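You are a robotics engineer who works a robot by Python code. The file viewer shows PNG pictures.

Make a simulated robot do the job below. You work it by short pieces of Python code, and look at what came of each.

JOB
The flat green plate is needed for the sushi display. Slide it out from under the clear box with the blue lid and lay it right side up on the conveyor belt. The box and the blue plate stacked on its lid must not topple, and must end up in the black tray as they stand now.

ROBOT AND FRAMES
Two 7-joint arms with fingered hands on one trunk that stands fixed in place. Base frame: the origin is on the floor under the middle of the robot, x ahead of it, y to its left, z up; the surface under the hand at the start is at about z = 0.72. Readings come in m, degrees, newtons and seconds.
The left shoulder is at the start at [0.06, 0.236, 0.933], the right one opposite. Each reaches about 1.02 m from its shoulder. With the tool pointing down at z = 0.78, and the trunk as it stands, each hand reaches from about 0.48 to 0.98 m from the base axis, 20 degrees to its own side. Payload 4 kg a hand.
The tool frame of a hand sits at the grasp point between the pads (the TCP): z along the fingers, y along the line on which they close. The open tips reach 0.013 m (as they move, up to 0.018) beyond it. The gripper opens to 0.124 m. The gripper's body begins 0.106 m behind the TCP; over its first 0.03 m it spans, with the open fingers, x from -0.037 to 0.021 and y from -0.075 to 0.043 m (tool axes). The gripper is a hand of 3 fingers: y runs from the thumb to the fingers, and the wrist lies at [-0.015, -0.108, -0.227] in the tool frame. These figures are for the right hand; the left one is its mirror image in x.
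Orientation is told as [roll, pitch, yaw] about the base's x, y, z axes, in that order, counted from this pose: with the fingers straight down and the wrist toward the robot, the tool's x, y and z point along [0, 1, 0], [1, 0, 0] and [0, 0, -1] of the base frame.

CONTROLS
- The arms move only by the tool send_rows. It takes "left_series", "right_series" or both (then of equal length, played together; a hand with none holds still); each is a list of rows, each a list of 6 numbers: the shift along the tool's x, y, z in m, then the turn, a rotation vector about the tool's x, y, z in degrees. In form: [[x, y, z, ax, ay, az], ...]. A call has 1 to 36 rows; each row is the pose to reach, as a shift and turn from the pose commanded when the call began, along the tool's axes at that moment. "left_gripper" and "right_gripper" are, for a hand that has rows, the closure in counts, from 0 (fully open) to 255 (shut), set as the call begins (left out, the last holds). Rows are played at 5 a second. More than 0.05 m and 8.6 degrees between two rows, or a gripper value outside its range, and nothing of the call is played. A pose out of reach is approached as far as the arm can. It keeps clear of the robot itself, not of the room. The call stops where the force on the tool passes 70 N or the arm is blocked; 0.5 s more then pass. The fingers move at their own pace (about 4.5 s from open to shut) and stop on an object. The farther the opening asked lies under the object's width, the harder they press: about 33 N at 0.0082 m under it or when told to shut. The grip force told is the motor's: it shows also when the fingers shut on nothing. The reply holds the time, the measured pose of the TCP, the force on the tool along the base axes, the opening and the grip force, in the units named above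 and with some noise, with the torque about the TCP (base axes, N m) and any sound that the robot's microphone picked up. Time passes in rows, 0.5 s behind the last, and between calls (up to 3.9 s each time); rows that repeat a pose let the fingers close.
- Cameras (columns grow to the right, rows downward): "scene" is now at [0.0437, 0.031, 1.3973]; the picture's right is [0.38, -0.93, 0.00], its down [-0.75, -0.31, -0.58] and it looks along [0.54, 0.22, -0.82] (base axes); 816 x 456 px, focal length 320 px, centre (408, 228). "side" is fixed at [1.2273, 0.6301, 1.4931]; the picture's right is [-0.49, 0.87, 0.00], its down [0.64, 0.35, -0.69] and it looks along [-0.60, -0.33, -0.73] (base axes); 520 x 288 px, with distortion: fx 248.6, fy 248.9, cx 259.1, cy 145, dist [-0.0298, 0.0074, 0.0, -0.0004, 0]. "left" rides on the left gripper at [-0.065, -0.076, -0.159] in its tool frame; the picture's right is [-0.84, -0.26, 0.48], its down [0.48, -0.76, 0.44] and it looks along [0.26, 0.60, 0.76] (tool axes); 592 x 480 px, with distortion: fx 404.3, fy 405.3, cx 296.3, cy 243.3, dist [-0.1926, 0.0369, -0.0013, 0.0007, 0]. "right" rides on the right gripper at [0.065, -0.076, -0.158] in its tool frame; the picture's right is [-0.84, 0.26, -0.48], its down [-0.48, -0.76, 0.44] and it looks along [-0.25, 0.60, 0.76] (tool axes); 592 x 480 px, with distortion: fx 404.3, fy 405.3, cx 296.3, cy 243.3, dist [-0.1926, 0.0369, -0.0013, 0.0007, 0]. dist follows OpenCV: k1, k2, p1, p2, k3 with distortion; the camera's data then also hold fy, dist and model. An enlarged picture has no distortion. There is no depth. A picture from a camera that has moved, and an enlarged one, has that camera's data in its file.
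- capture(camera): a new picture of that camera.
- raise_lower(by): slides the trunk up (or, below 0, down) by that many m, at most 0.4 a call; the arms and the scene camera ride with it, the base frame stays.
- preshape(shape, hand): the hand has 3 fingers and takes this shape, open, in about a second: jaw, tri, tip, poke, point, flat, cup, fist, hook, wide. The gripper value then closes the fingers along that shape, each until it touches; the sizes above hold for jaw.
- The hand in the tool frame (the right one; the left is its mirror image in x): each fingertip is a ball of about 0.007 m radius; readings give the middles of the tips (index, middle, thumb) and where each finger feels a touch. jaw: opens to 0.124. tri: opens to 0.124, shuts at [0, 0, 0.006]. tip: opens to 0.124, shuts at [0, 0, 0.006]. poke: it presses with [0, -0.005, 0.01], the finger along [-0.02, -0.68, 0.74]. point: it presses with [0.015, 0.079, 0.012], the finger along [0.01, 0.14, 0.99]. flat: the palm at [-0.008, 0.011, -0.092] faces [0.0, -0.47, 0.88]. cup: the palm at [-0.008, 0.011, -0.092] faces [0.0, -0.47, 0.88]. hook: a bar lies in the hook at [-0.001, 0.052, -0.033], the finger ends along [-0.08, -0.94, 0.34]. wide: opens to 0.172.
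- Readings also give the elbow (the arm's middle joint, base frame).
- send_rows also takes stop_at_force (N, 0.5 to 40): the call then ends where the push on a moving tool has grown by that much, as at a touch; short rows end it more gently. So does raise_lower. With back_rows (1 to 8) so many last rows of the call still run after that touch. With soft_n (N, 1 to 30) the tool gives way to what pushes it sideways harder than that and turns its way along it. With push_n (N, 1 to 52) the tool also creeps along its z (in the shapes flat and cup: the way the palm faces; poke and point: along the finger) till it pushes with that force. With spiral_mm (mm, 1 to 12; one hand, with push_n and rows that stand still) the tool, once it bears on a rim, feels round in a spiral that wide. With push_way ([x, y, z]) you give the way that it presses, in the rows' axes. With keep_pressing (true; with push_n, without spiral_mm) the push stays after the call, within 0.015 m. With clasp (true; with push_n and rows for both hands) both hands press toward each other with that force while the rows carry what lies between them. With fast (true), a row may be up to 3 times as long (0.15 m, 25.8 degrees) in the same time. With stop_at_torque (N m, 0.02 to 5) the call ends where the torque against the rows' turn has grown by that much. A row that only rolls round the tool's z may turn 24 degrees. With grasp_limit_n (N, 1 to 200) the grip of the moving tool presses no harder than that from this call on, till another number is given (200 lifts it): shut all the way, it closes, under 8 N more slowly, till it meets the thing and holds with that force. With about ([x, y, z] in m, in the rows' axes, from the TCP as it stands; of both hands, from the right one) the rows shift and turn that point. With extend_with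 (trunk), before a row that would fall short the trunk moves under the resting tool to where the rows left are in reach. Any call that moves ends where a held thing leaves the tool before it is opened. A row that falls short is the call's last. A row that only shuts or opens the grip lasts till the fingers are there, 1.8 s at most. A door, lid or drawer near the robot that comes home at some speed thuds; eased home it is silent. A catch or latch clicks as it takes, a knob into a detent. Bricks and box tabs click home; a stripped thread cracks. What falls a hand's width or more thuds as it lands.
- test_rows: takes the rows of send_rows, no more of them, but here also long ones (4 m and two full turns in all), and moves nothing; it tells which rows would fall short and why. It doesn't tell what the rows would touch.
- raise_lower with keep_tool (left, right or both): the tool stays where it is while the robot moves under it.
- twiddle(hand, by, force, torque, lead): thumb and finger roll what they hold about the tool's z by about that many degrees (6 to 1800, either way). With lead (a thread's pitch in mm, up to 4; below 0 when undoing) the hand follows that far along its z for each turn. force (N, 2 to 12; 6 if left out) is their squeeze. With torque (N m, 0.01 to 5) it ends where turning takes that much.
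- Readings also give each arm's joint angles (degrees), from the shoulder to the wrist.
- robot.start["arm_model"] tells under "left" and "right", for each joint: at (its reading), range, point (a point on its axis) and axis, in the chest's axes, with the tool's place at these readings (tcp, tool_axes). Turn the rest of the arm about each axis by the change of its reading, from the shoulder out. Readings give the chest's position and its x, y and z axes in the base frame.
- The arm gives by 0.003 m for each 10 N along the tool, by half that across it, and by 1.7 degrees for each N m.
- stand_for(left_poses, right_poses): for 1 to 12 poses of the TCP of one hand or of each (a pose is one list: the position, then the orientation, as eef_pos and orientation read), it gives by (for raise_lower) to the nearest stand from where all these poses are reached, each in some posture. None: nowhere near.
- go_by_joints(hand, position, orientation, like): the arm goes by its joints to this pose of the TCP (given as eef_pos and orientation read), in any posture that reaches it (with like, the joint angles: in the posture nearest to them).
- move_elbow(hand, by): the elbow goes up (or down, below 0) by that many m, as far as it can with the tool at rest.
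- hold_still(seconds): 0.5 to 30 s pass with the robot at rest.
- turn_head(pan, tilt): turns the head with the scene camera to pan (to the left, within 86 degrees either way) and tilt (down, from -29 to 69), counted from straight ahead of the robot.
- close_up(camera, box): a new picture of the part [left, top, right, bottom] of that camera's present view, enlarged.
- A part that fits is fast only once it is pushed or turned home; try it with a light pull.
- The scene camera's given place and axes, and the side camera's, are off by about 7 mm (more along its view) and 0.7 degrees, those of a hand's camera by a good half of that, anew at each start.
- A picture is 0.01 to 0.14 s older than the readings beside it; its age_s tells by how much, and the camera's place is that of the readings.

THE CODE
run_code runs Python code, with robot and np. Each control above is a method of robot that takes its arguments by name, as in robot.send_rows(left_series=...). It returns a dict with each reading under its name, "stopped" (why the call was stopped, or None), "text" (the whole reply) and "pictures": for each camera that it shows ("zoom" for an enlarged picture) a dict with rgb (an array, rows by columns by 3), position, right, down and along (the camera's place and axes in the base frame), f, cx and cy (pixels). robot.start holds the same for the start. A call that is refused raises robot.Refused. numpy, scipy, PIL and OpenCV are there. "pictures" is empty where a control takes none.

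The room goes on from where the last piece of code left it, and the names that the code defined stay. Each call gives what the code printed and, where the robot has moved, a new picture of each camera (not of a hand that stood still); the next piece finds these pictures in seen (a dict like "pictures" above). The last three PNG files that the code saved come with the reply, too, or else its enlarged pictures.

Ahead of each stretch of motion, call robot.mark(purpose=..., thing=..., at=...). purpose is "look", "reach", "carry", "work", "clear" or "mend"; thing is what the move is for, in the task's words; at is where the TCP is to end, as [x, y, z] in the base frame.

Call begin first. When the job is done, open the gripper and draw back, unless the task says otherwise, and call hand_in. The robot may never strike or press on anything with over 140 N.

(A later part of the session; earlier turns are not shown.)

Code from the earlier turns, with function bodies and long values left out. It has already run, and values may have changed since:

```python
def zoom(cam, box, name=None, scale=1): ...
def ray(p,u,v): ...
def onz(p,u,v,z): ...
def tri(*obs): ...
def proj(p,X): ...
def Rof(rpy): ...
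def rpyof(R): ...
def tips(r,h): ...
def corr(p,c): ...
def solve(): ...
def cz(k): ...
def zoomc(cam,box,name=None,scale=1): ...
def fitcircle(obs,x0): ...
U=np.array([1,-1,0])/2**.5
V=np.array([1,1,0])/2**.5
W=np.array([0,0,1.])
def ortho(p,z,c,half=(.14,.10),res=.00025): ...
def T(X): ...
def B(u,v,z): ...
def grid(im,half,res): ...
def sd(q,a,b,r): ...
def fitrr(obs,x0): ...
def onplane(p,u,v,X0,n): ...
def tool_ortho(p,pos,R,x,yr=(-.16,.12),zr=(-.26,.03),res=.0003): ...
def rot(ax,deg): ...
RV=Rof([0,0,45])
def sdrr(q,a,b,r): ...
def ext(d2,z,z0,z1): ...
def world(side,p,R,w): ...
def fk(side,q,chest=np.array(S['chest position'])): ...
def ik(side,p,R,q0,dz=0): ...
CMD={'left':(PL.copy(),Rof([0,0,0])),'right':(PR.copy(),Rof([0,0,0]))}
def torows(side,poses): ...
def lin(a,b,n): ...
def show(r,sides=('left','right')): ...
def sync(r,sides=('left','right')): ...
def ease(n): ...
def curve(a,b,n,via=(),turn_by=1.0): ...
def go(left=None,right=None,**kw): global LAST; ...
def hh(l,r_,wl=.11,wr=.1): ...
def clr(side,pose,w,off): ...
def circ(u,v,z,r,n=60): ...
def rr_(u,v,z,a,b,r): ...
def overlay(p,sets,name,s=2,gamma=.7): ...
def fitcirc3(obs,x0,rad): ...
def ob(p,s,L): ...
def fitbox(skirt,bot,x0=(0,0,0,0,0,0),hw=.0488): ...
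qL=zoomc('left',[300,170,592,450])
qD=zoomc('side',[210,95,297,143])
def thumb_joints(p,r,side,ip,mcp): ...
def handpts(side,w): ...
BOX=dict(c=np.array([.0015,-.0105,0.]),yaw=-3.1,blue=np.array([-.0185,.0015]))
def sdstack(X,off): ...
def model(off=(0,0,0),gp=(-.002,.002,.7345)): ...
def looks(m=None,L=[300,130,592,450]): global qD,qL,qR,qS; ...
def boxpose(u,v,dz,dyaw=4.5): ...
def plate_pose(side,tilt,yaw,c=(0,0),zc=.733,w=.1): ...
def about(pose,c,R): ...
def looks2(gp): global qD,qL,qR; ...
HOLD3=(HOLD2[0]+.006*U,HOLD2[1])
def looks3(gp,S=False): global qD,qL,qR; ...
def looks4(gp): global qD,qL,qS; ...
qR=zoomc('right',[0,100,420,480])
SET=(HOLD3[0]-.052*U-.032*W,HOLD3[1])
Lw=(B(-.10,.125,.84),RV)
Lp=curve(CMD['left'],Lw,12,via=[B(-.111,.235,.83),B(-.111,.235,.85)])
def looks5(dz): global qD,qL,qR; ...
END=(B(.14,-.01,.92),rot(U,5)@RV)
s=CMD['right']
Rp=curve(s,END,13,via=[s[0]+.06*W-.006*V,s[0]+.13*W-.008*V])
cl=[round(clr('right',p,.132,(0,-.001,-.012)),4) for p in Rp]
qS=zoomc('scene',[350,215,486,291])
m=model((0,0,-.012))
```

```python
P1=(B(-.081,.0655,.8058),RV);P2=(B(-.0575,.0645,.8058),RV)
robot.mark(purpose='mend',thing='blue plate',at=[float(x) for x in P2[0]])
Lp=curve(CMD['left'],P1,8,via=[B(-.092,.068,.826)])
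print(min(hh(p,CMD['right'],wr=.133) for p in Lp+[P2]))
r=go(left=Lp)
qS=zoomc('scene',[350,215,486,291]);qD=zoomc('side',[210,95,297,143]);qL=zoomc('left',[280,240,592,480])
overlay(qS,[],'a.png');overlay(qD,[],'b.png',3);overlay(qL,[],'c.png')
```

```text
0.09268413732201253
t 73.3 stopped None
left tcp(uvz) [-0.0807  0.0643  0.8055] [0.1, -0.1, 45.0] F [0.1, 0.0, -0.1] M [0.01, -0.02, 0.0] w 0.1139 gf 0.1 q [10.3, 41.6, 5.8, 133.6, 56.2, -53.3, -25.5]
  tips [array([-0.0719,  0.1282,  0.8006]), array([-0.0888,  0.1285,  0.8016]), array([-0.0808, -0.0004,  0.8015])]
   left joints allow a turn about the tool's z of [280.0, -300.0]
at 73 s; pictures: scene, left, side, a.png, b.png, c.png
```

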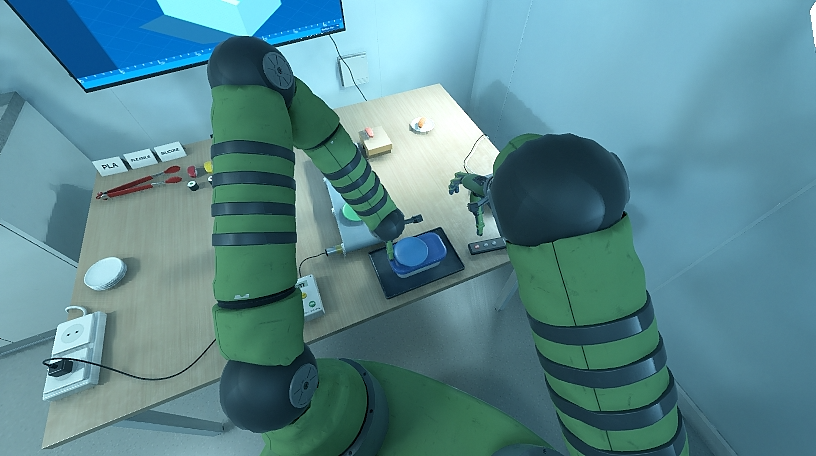

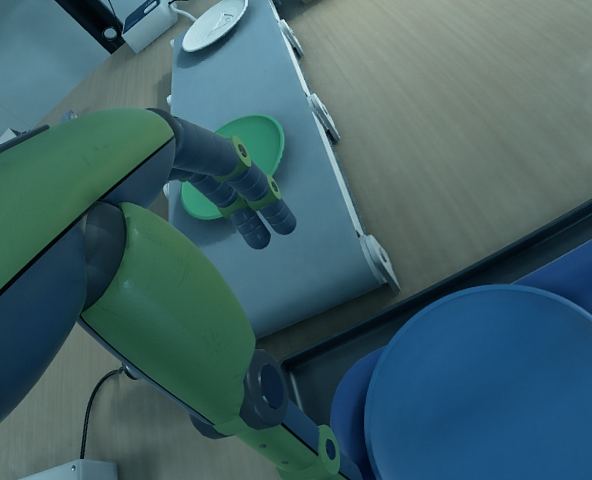

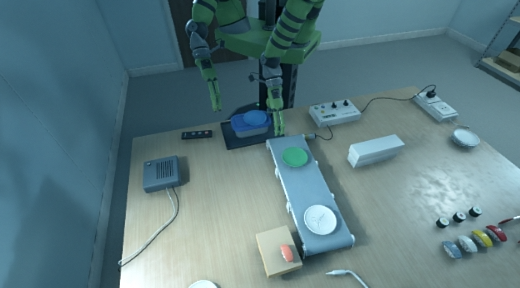

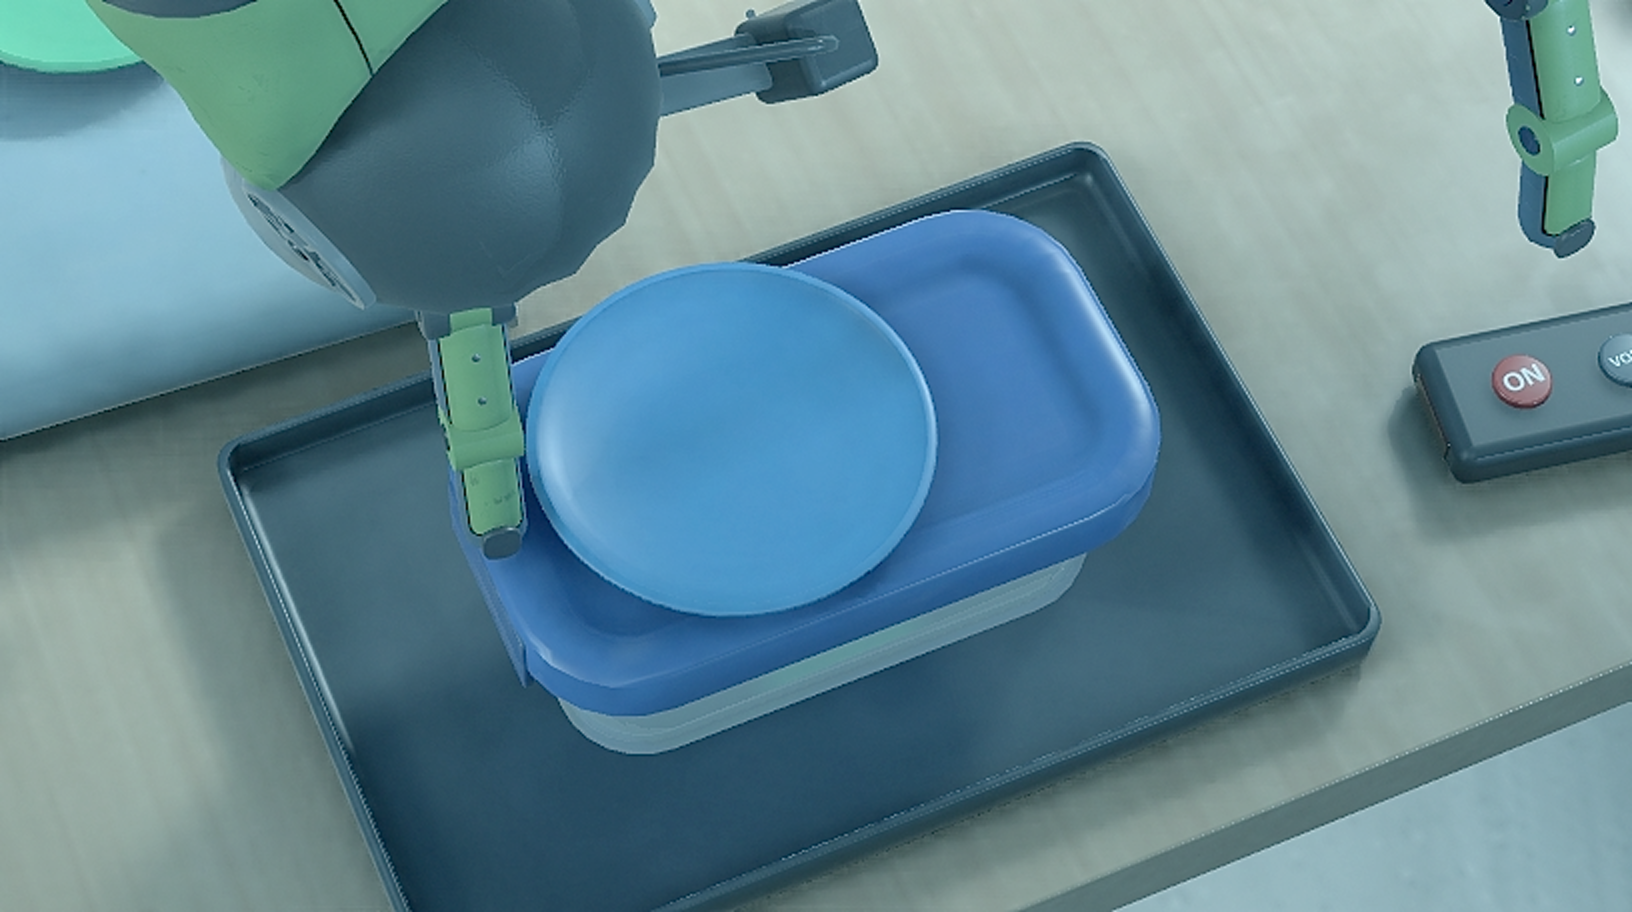

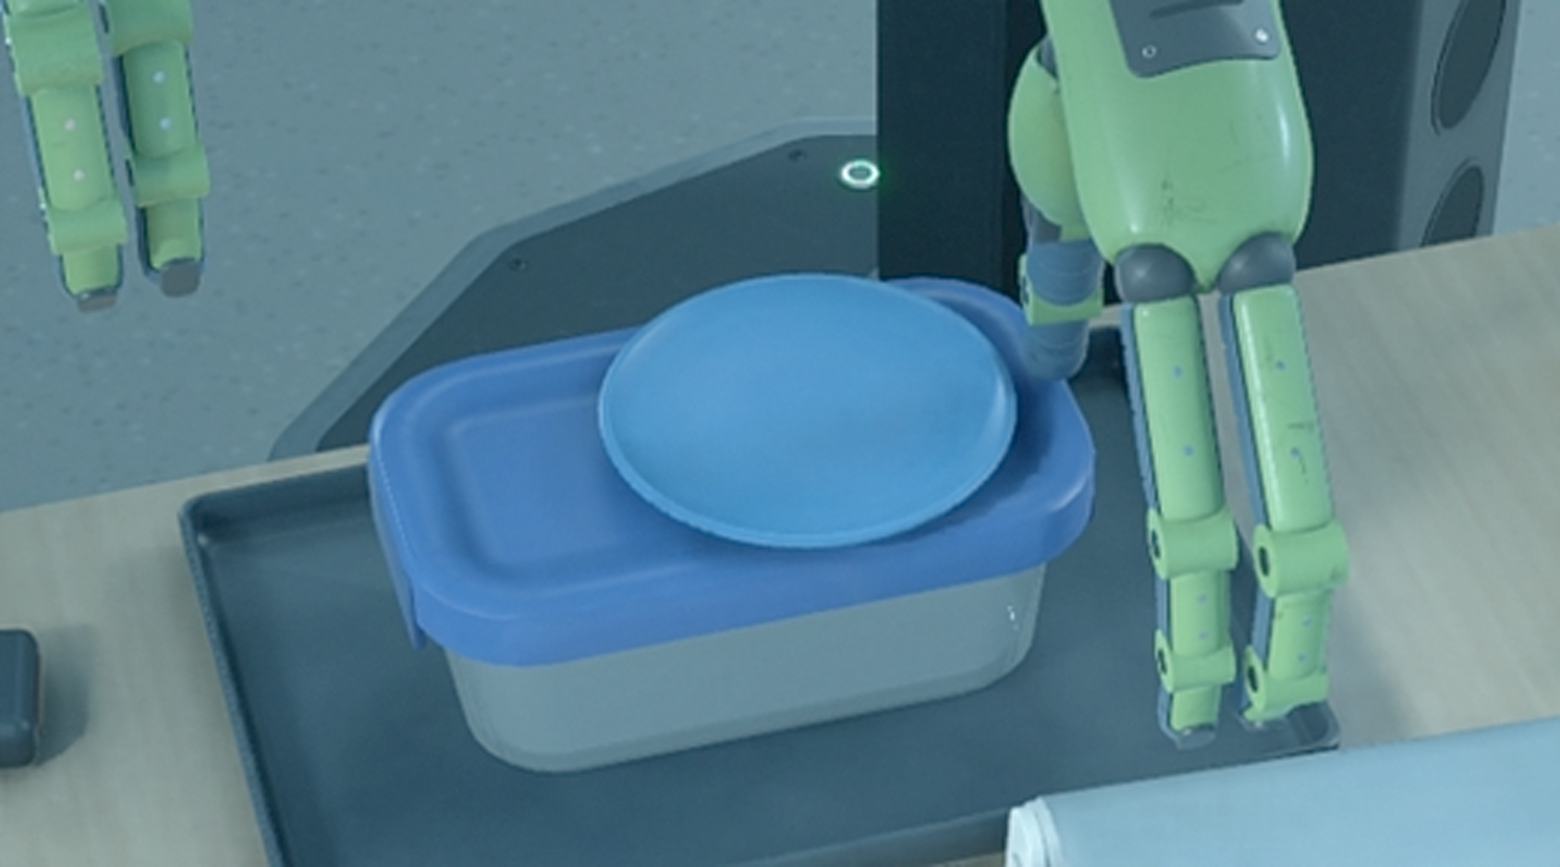

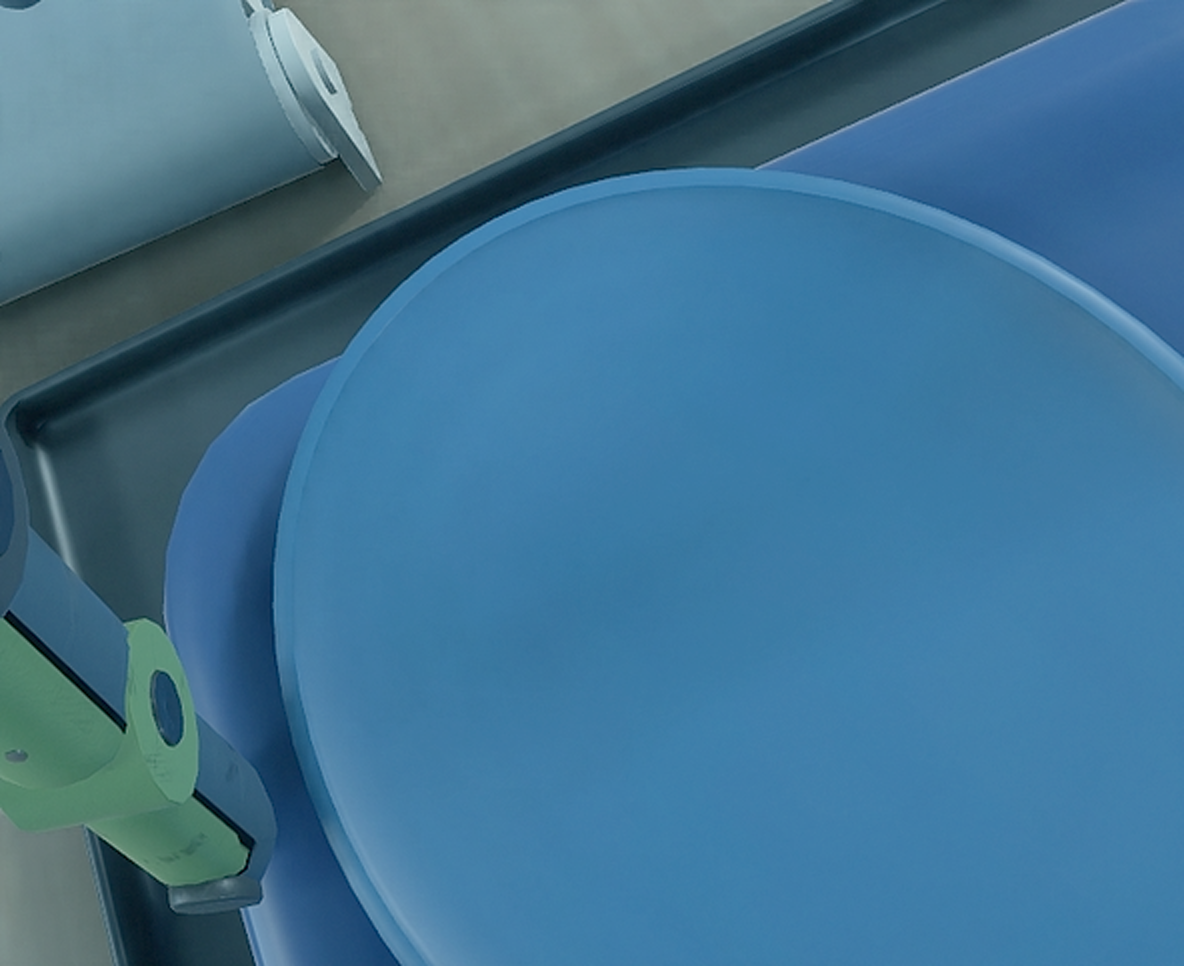

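```python
print(T(CMD['left'][0]), T(P2[0]), T(CMD['right'][0]))
a=robot.close_up(camera='scene',box=[350,215,486,291])
b=robot.close_up(camera='side',box=[210,95,297,143])
```

```text
[-0.081   0.0655  0.8058] [-0.0575  0.0645  0.8058] [ 0.14 -0.01  0.92]
at 73 s; pictures: 222_zoom.png, 223_zoom.png
```

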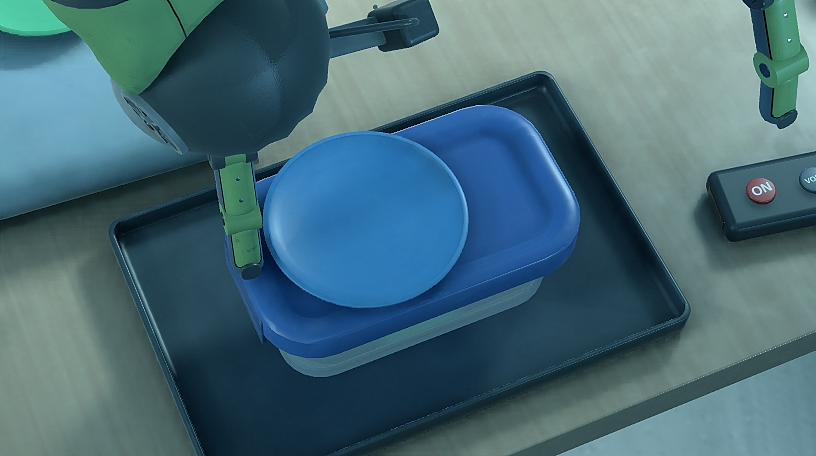

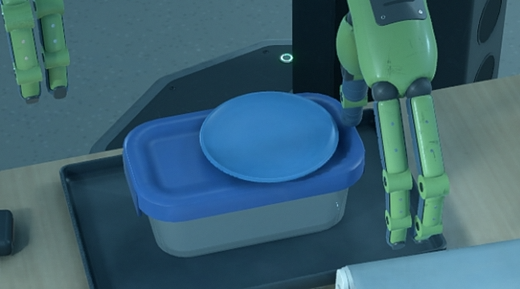

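```python
robot.mark(purpose='mend',thing='blue plate',at=[float(x) for x in P2[0]])
r=go(left=curve(CMD['left'],P2,8),stop_at_force=4)
a=robot.close_up(camera='scene',box=[350,215,486,291])
b=robot.close_up(camera='side',box=[210,95,297,143])
```

```text
t 75.2 stopped None
left tcp(uvz) [-0.058   0.0642  0.8067] [0.1, -0.1, 45.0] F [-0.6, -0.1, -1.1] M [0.02, 0.01, 0.04] w 0.1139 gf 0.0 q [8.3, 42.9, 6.4, 131.0, 59.6, -53.3, -27.2]
  tips [array([-0.0492,  0.1281,  0.8018]), array([-0.0661,  0.1284,  0.8028]), array([-0.0581, -0.0005,  0.8027])]
   left joints allow a turn about the tool's z of [280.0, -300.0]
at 75 s; pictures: scene, left, side, 225_zoom.png, 226_zoom.png
```

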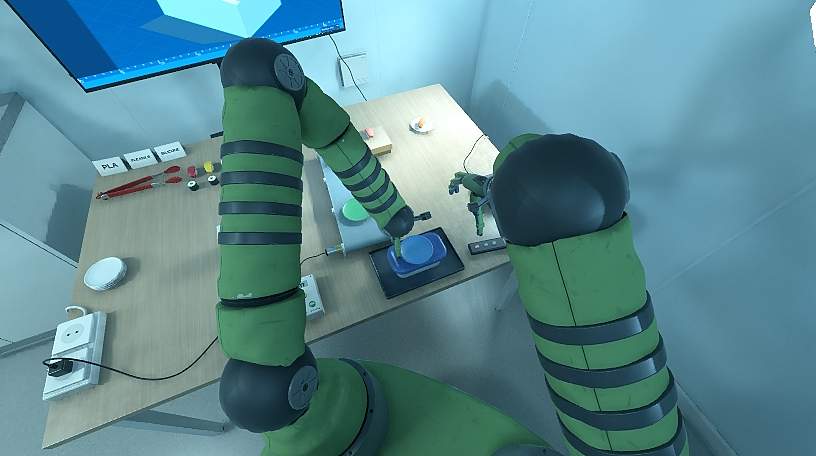

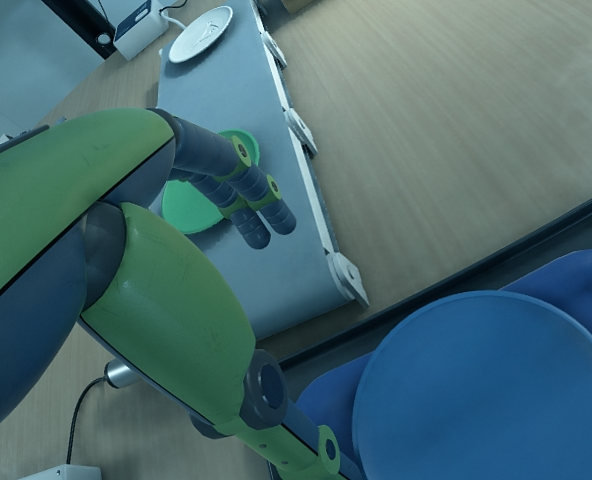

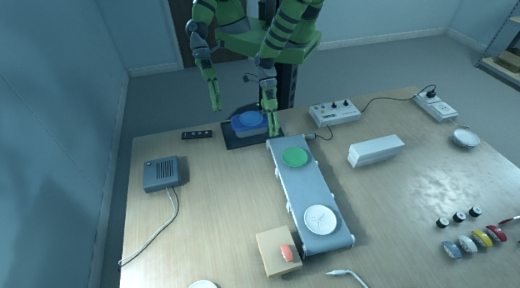

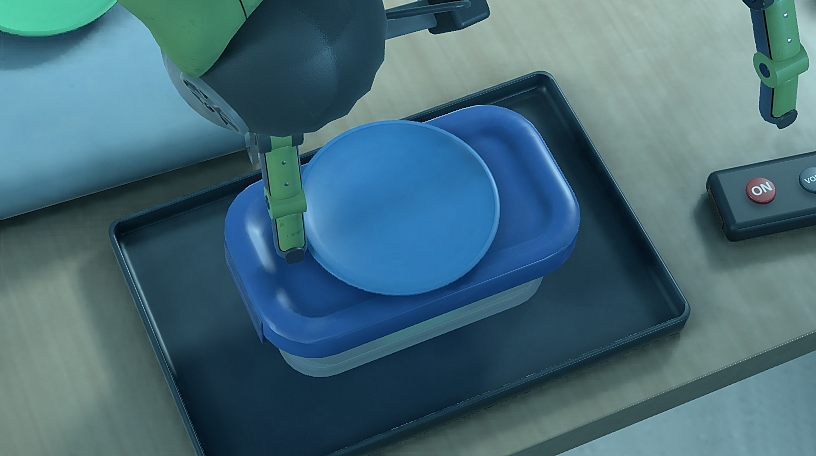

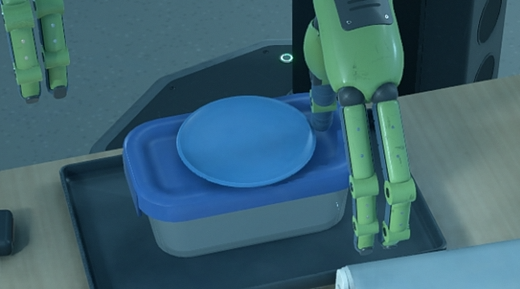

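```python
P3=(B(-.15,.07,.93),RV)
robot.mark(purpose='clear',thing='blue plate',at=[float(x) for x in P3[0]])
pp=curve(CMD['left'],P3,8,via=[B(-.075,.065,.83)]) if False else None
import inspect
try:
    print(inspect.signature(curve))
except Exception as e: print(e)
try:
    pp=curve(CMD['left'],P3,8,via=[B(-.075,.065,.83)])
    for p in pp: print(T(p[0]))
except Exception as e: print('err',e)
```

```text
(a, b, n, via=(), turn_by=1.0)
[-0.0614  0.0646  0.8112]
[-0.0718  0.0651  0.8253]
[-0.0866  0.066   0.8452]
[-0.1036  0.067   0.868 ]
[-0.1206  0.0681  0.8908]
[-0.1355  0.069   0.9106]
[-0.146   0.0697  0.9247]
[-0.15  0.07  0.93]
at 75 s; pictures: none, as the robot has not moved
```

```python
r=go(left=pp,left_gripper=0)
a=robot.close_up(camera='scene',box=[350,215,486,291])
b=robot.close_up(camera='side',box=[210,95,297,143])
c=robot.close_up(camera='side',box=[255,135,342,183])
```

```text
t 77.3 stopped None
left tcp(uvz) [-0.1504  0.0681  0.932 ] [0.0, -0.1, 45.0] F [0.2, 0.0, 0.0] M [0.07, 0.0, -0.01] w 0.1164 gf 0.0 q [11.3, 15.8, 4.7, 142.7, 68.2, -43.0, -43.6]
  tips [array([-0.1421,  0.137 ,  0.9271]), array([-0.1596,  0.1372,  0.9271]), array([-0.151 , -0.0016,  0.93  ])]
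   left joints allow a turn about the tool's z of [270.0, -300.0]
at 78 s; pictures: scene, left, side, 229_zoom.png, 230_zoom.png, 231_zoom.png
```

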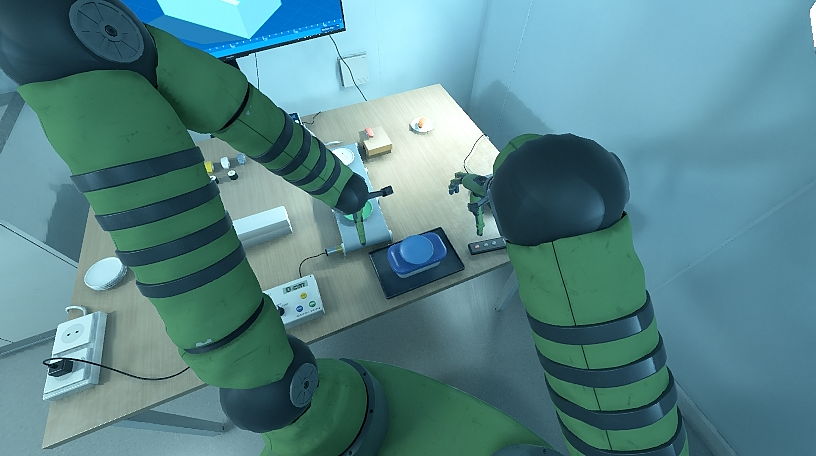

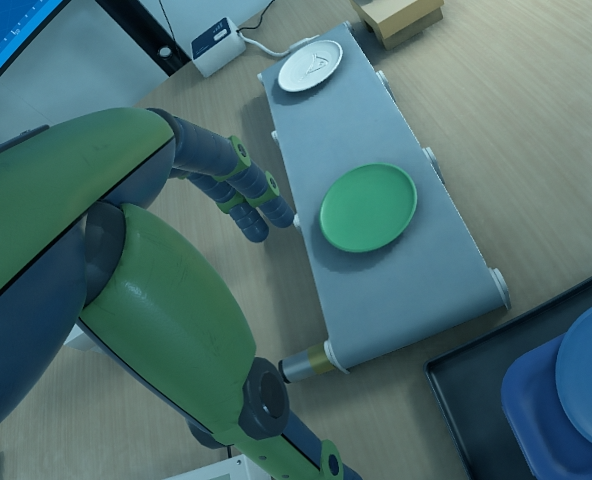

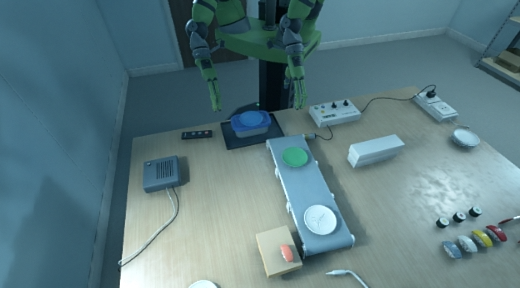

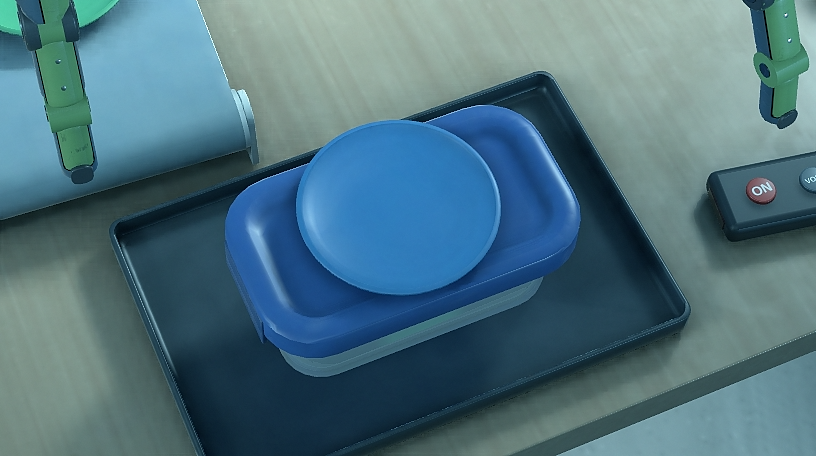

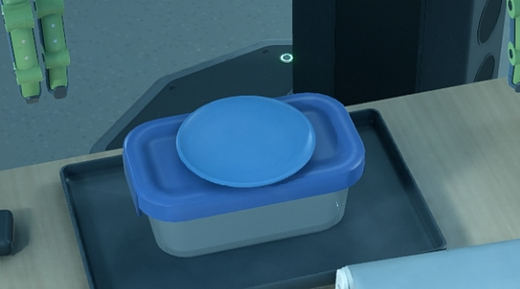

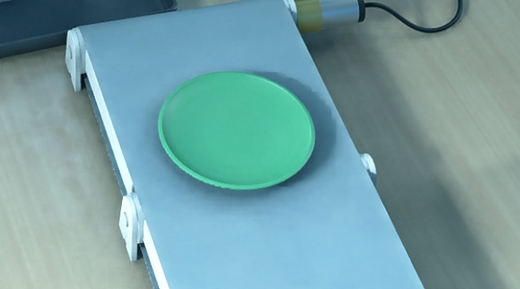

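Request:
hand_in()

```text
Handed in.
```

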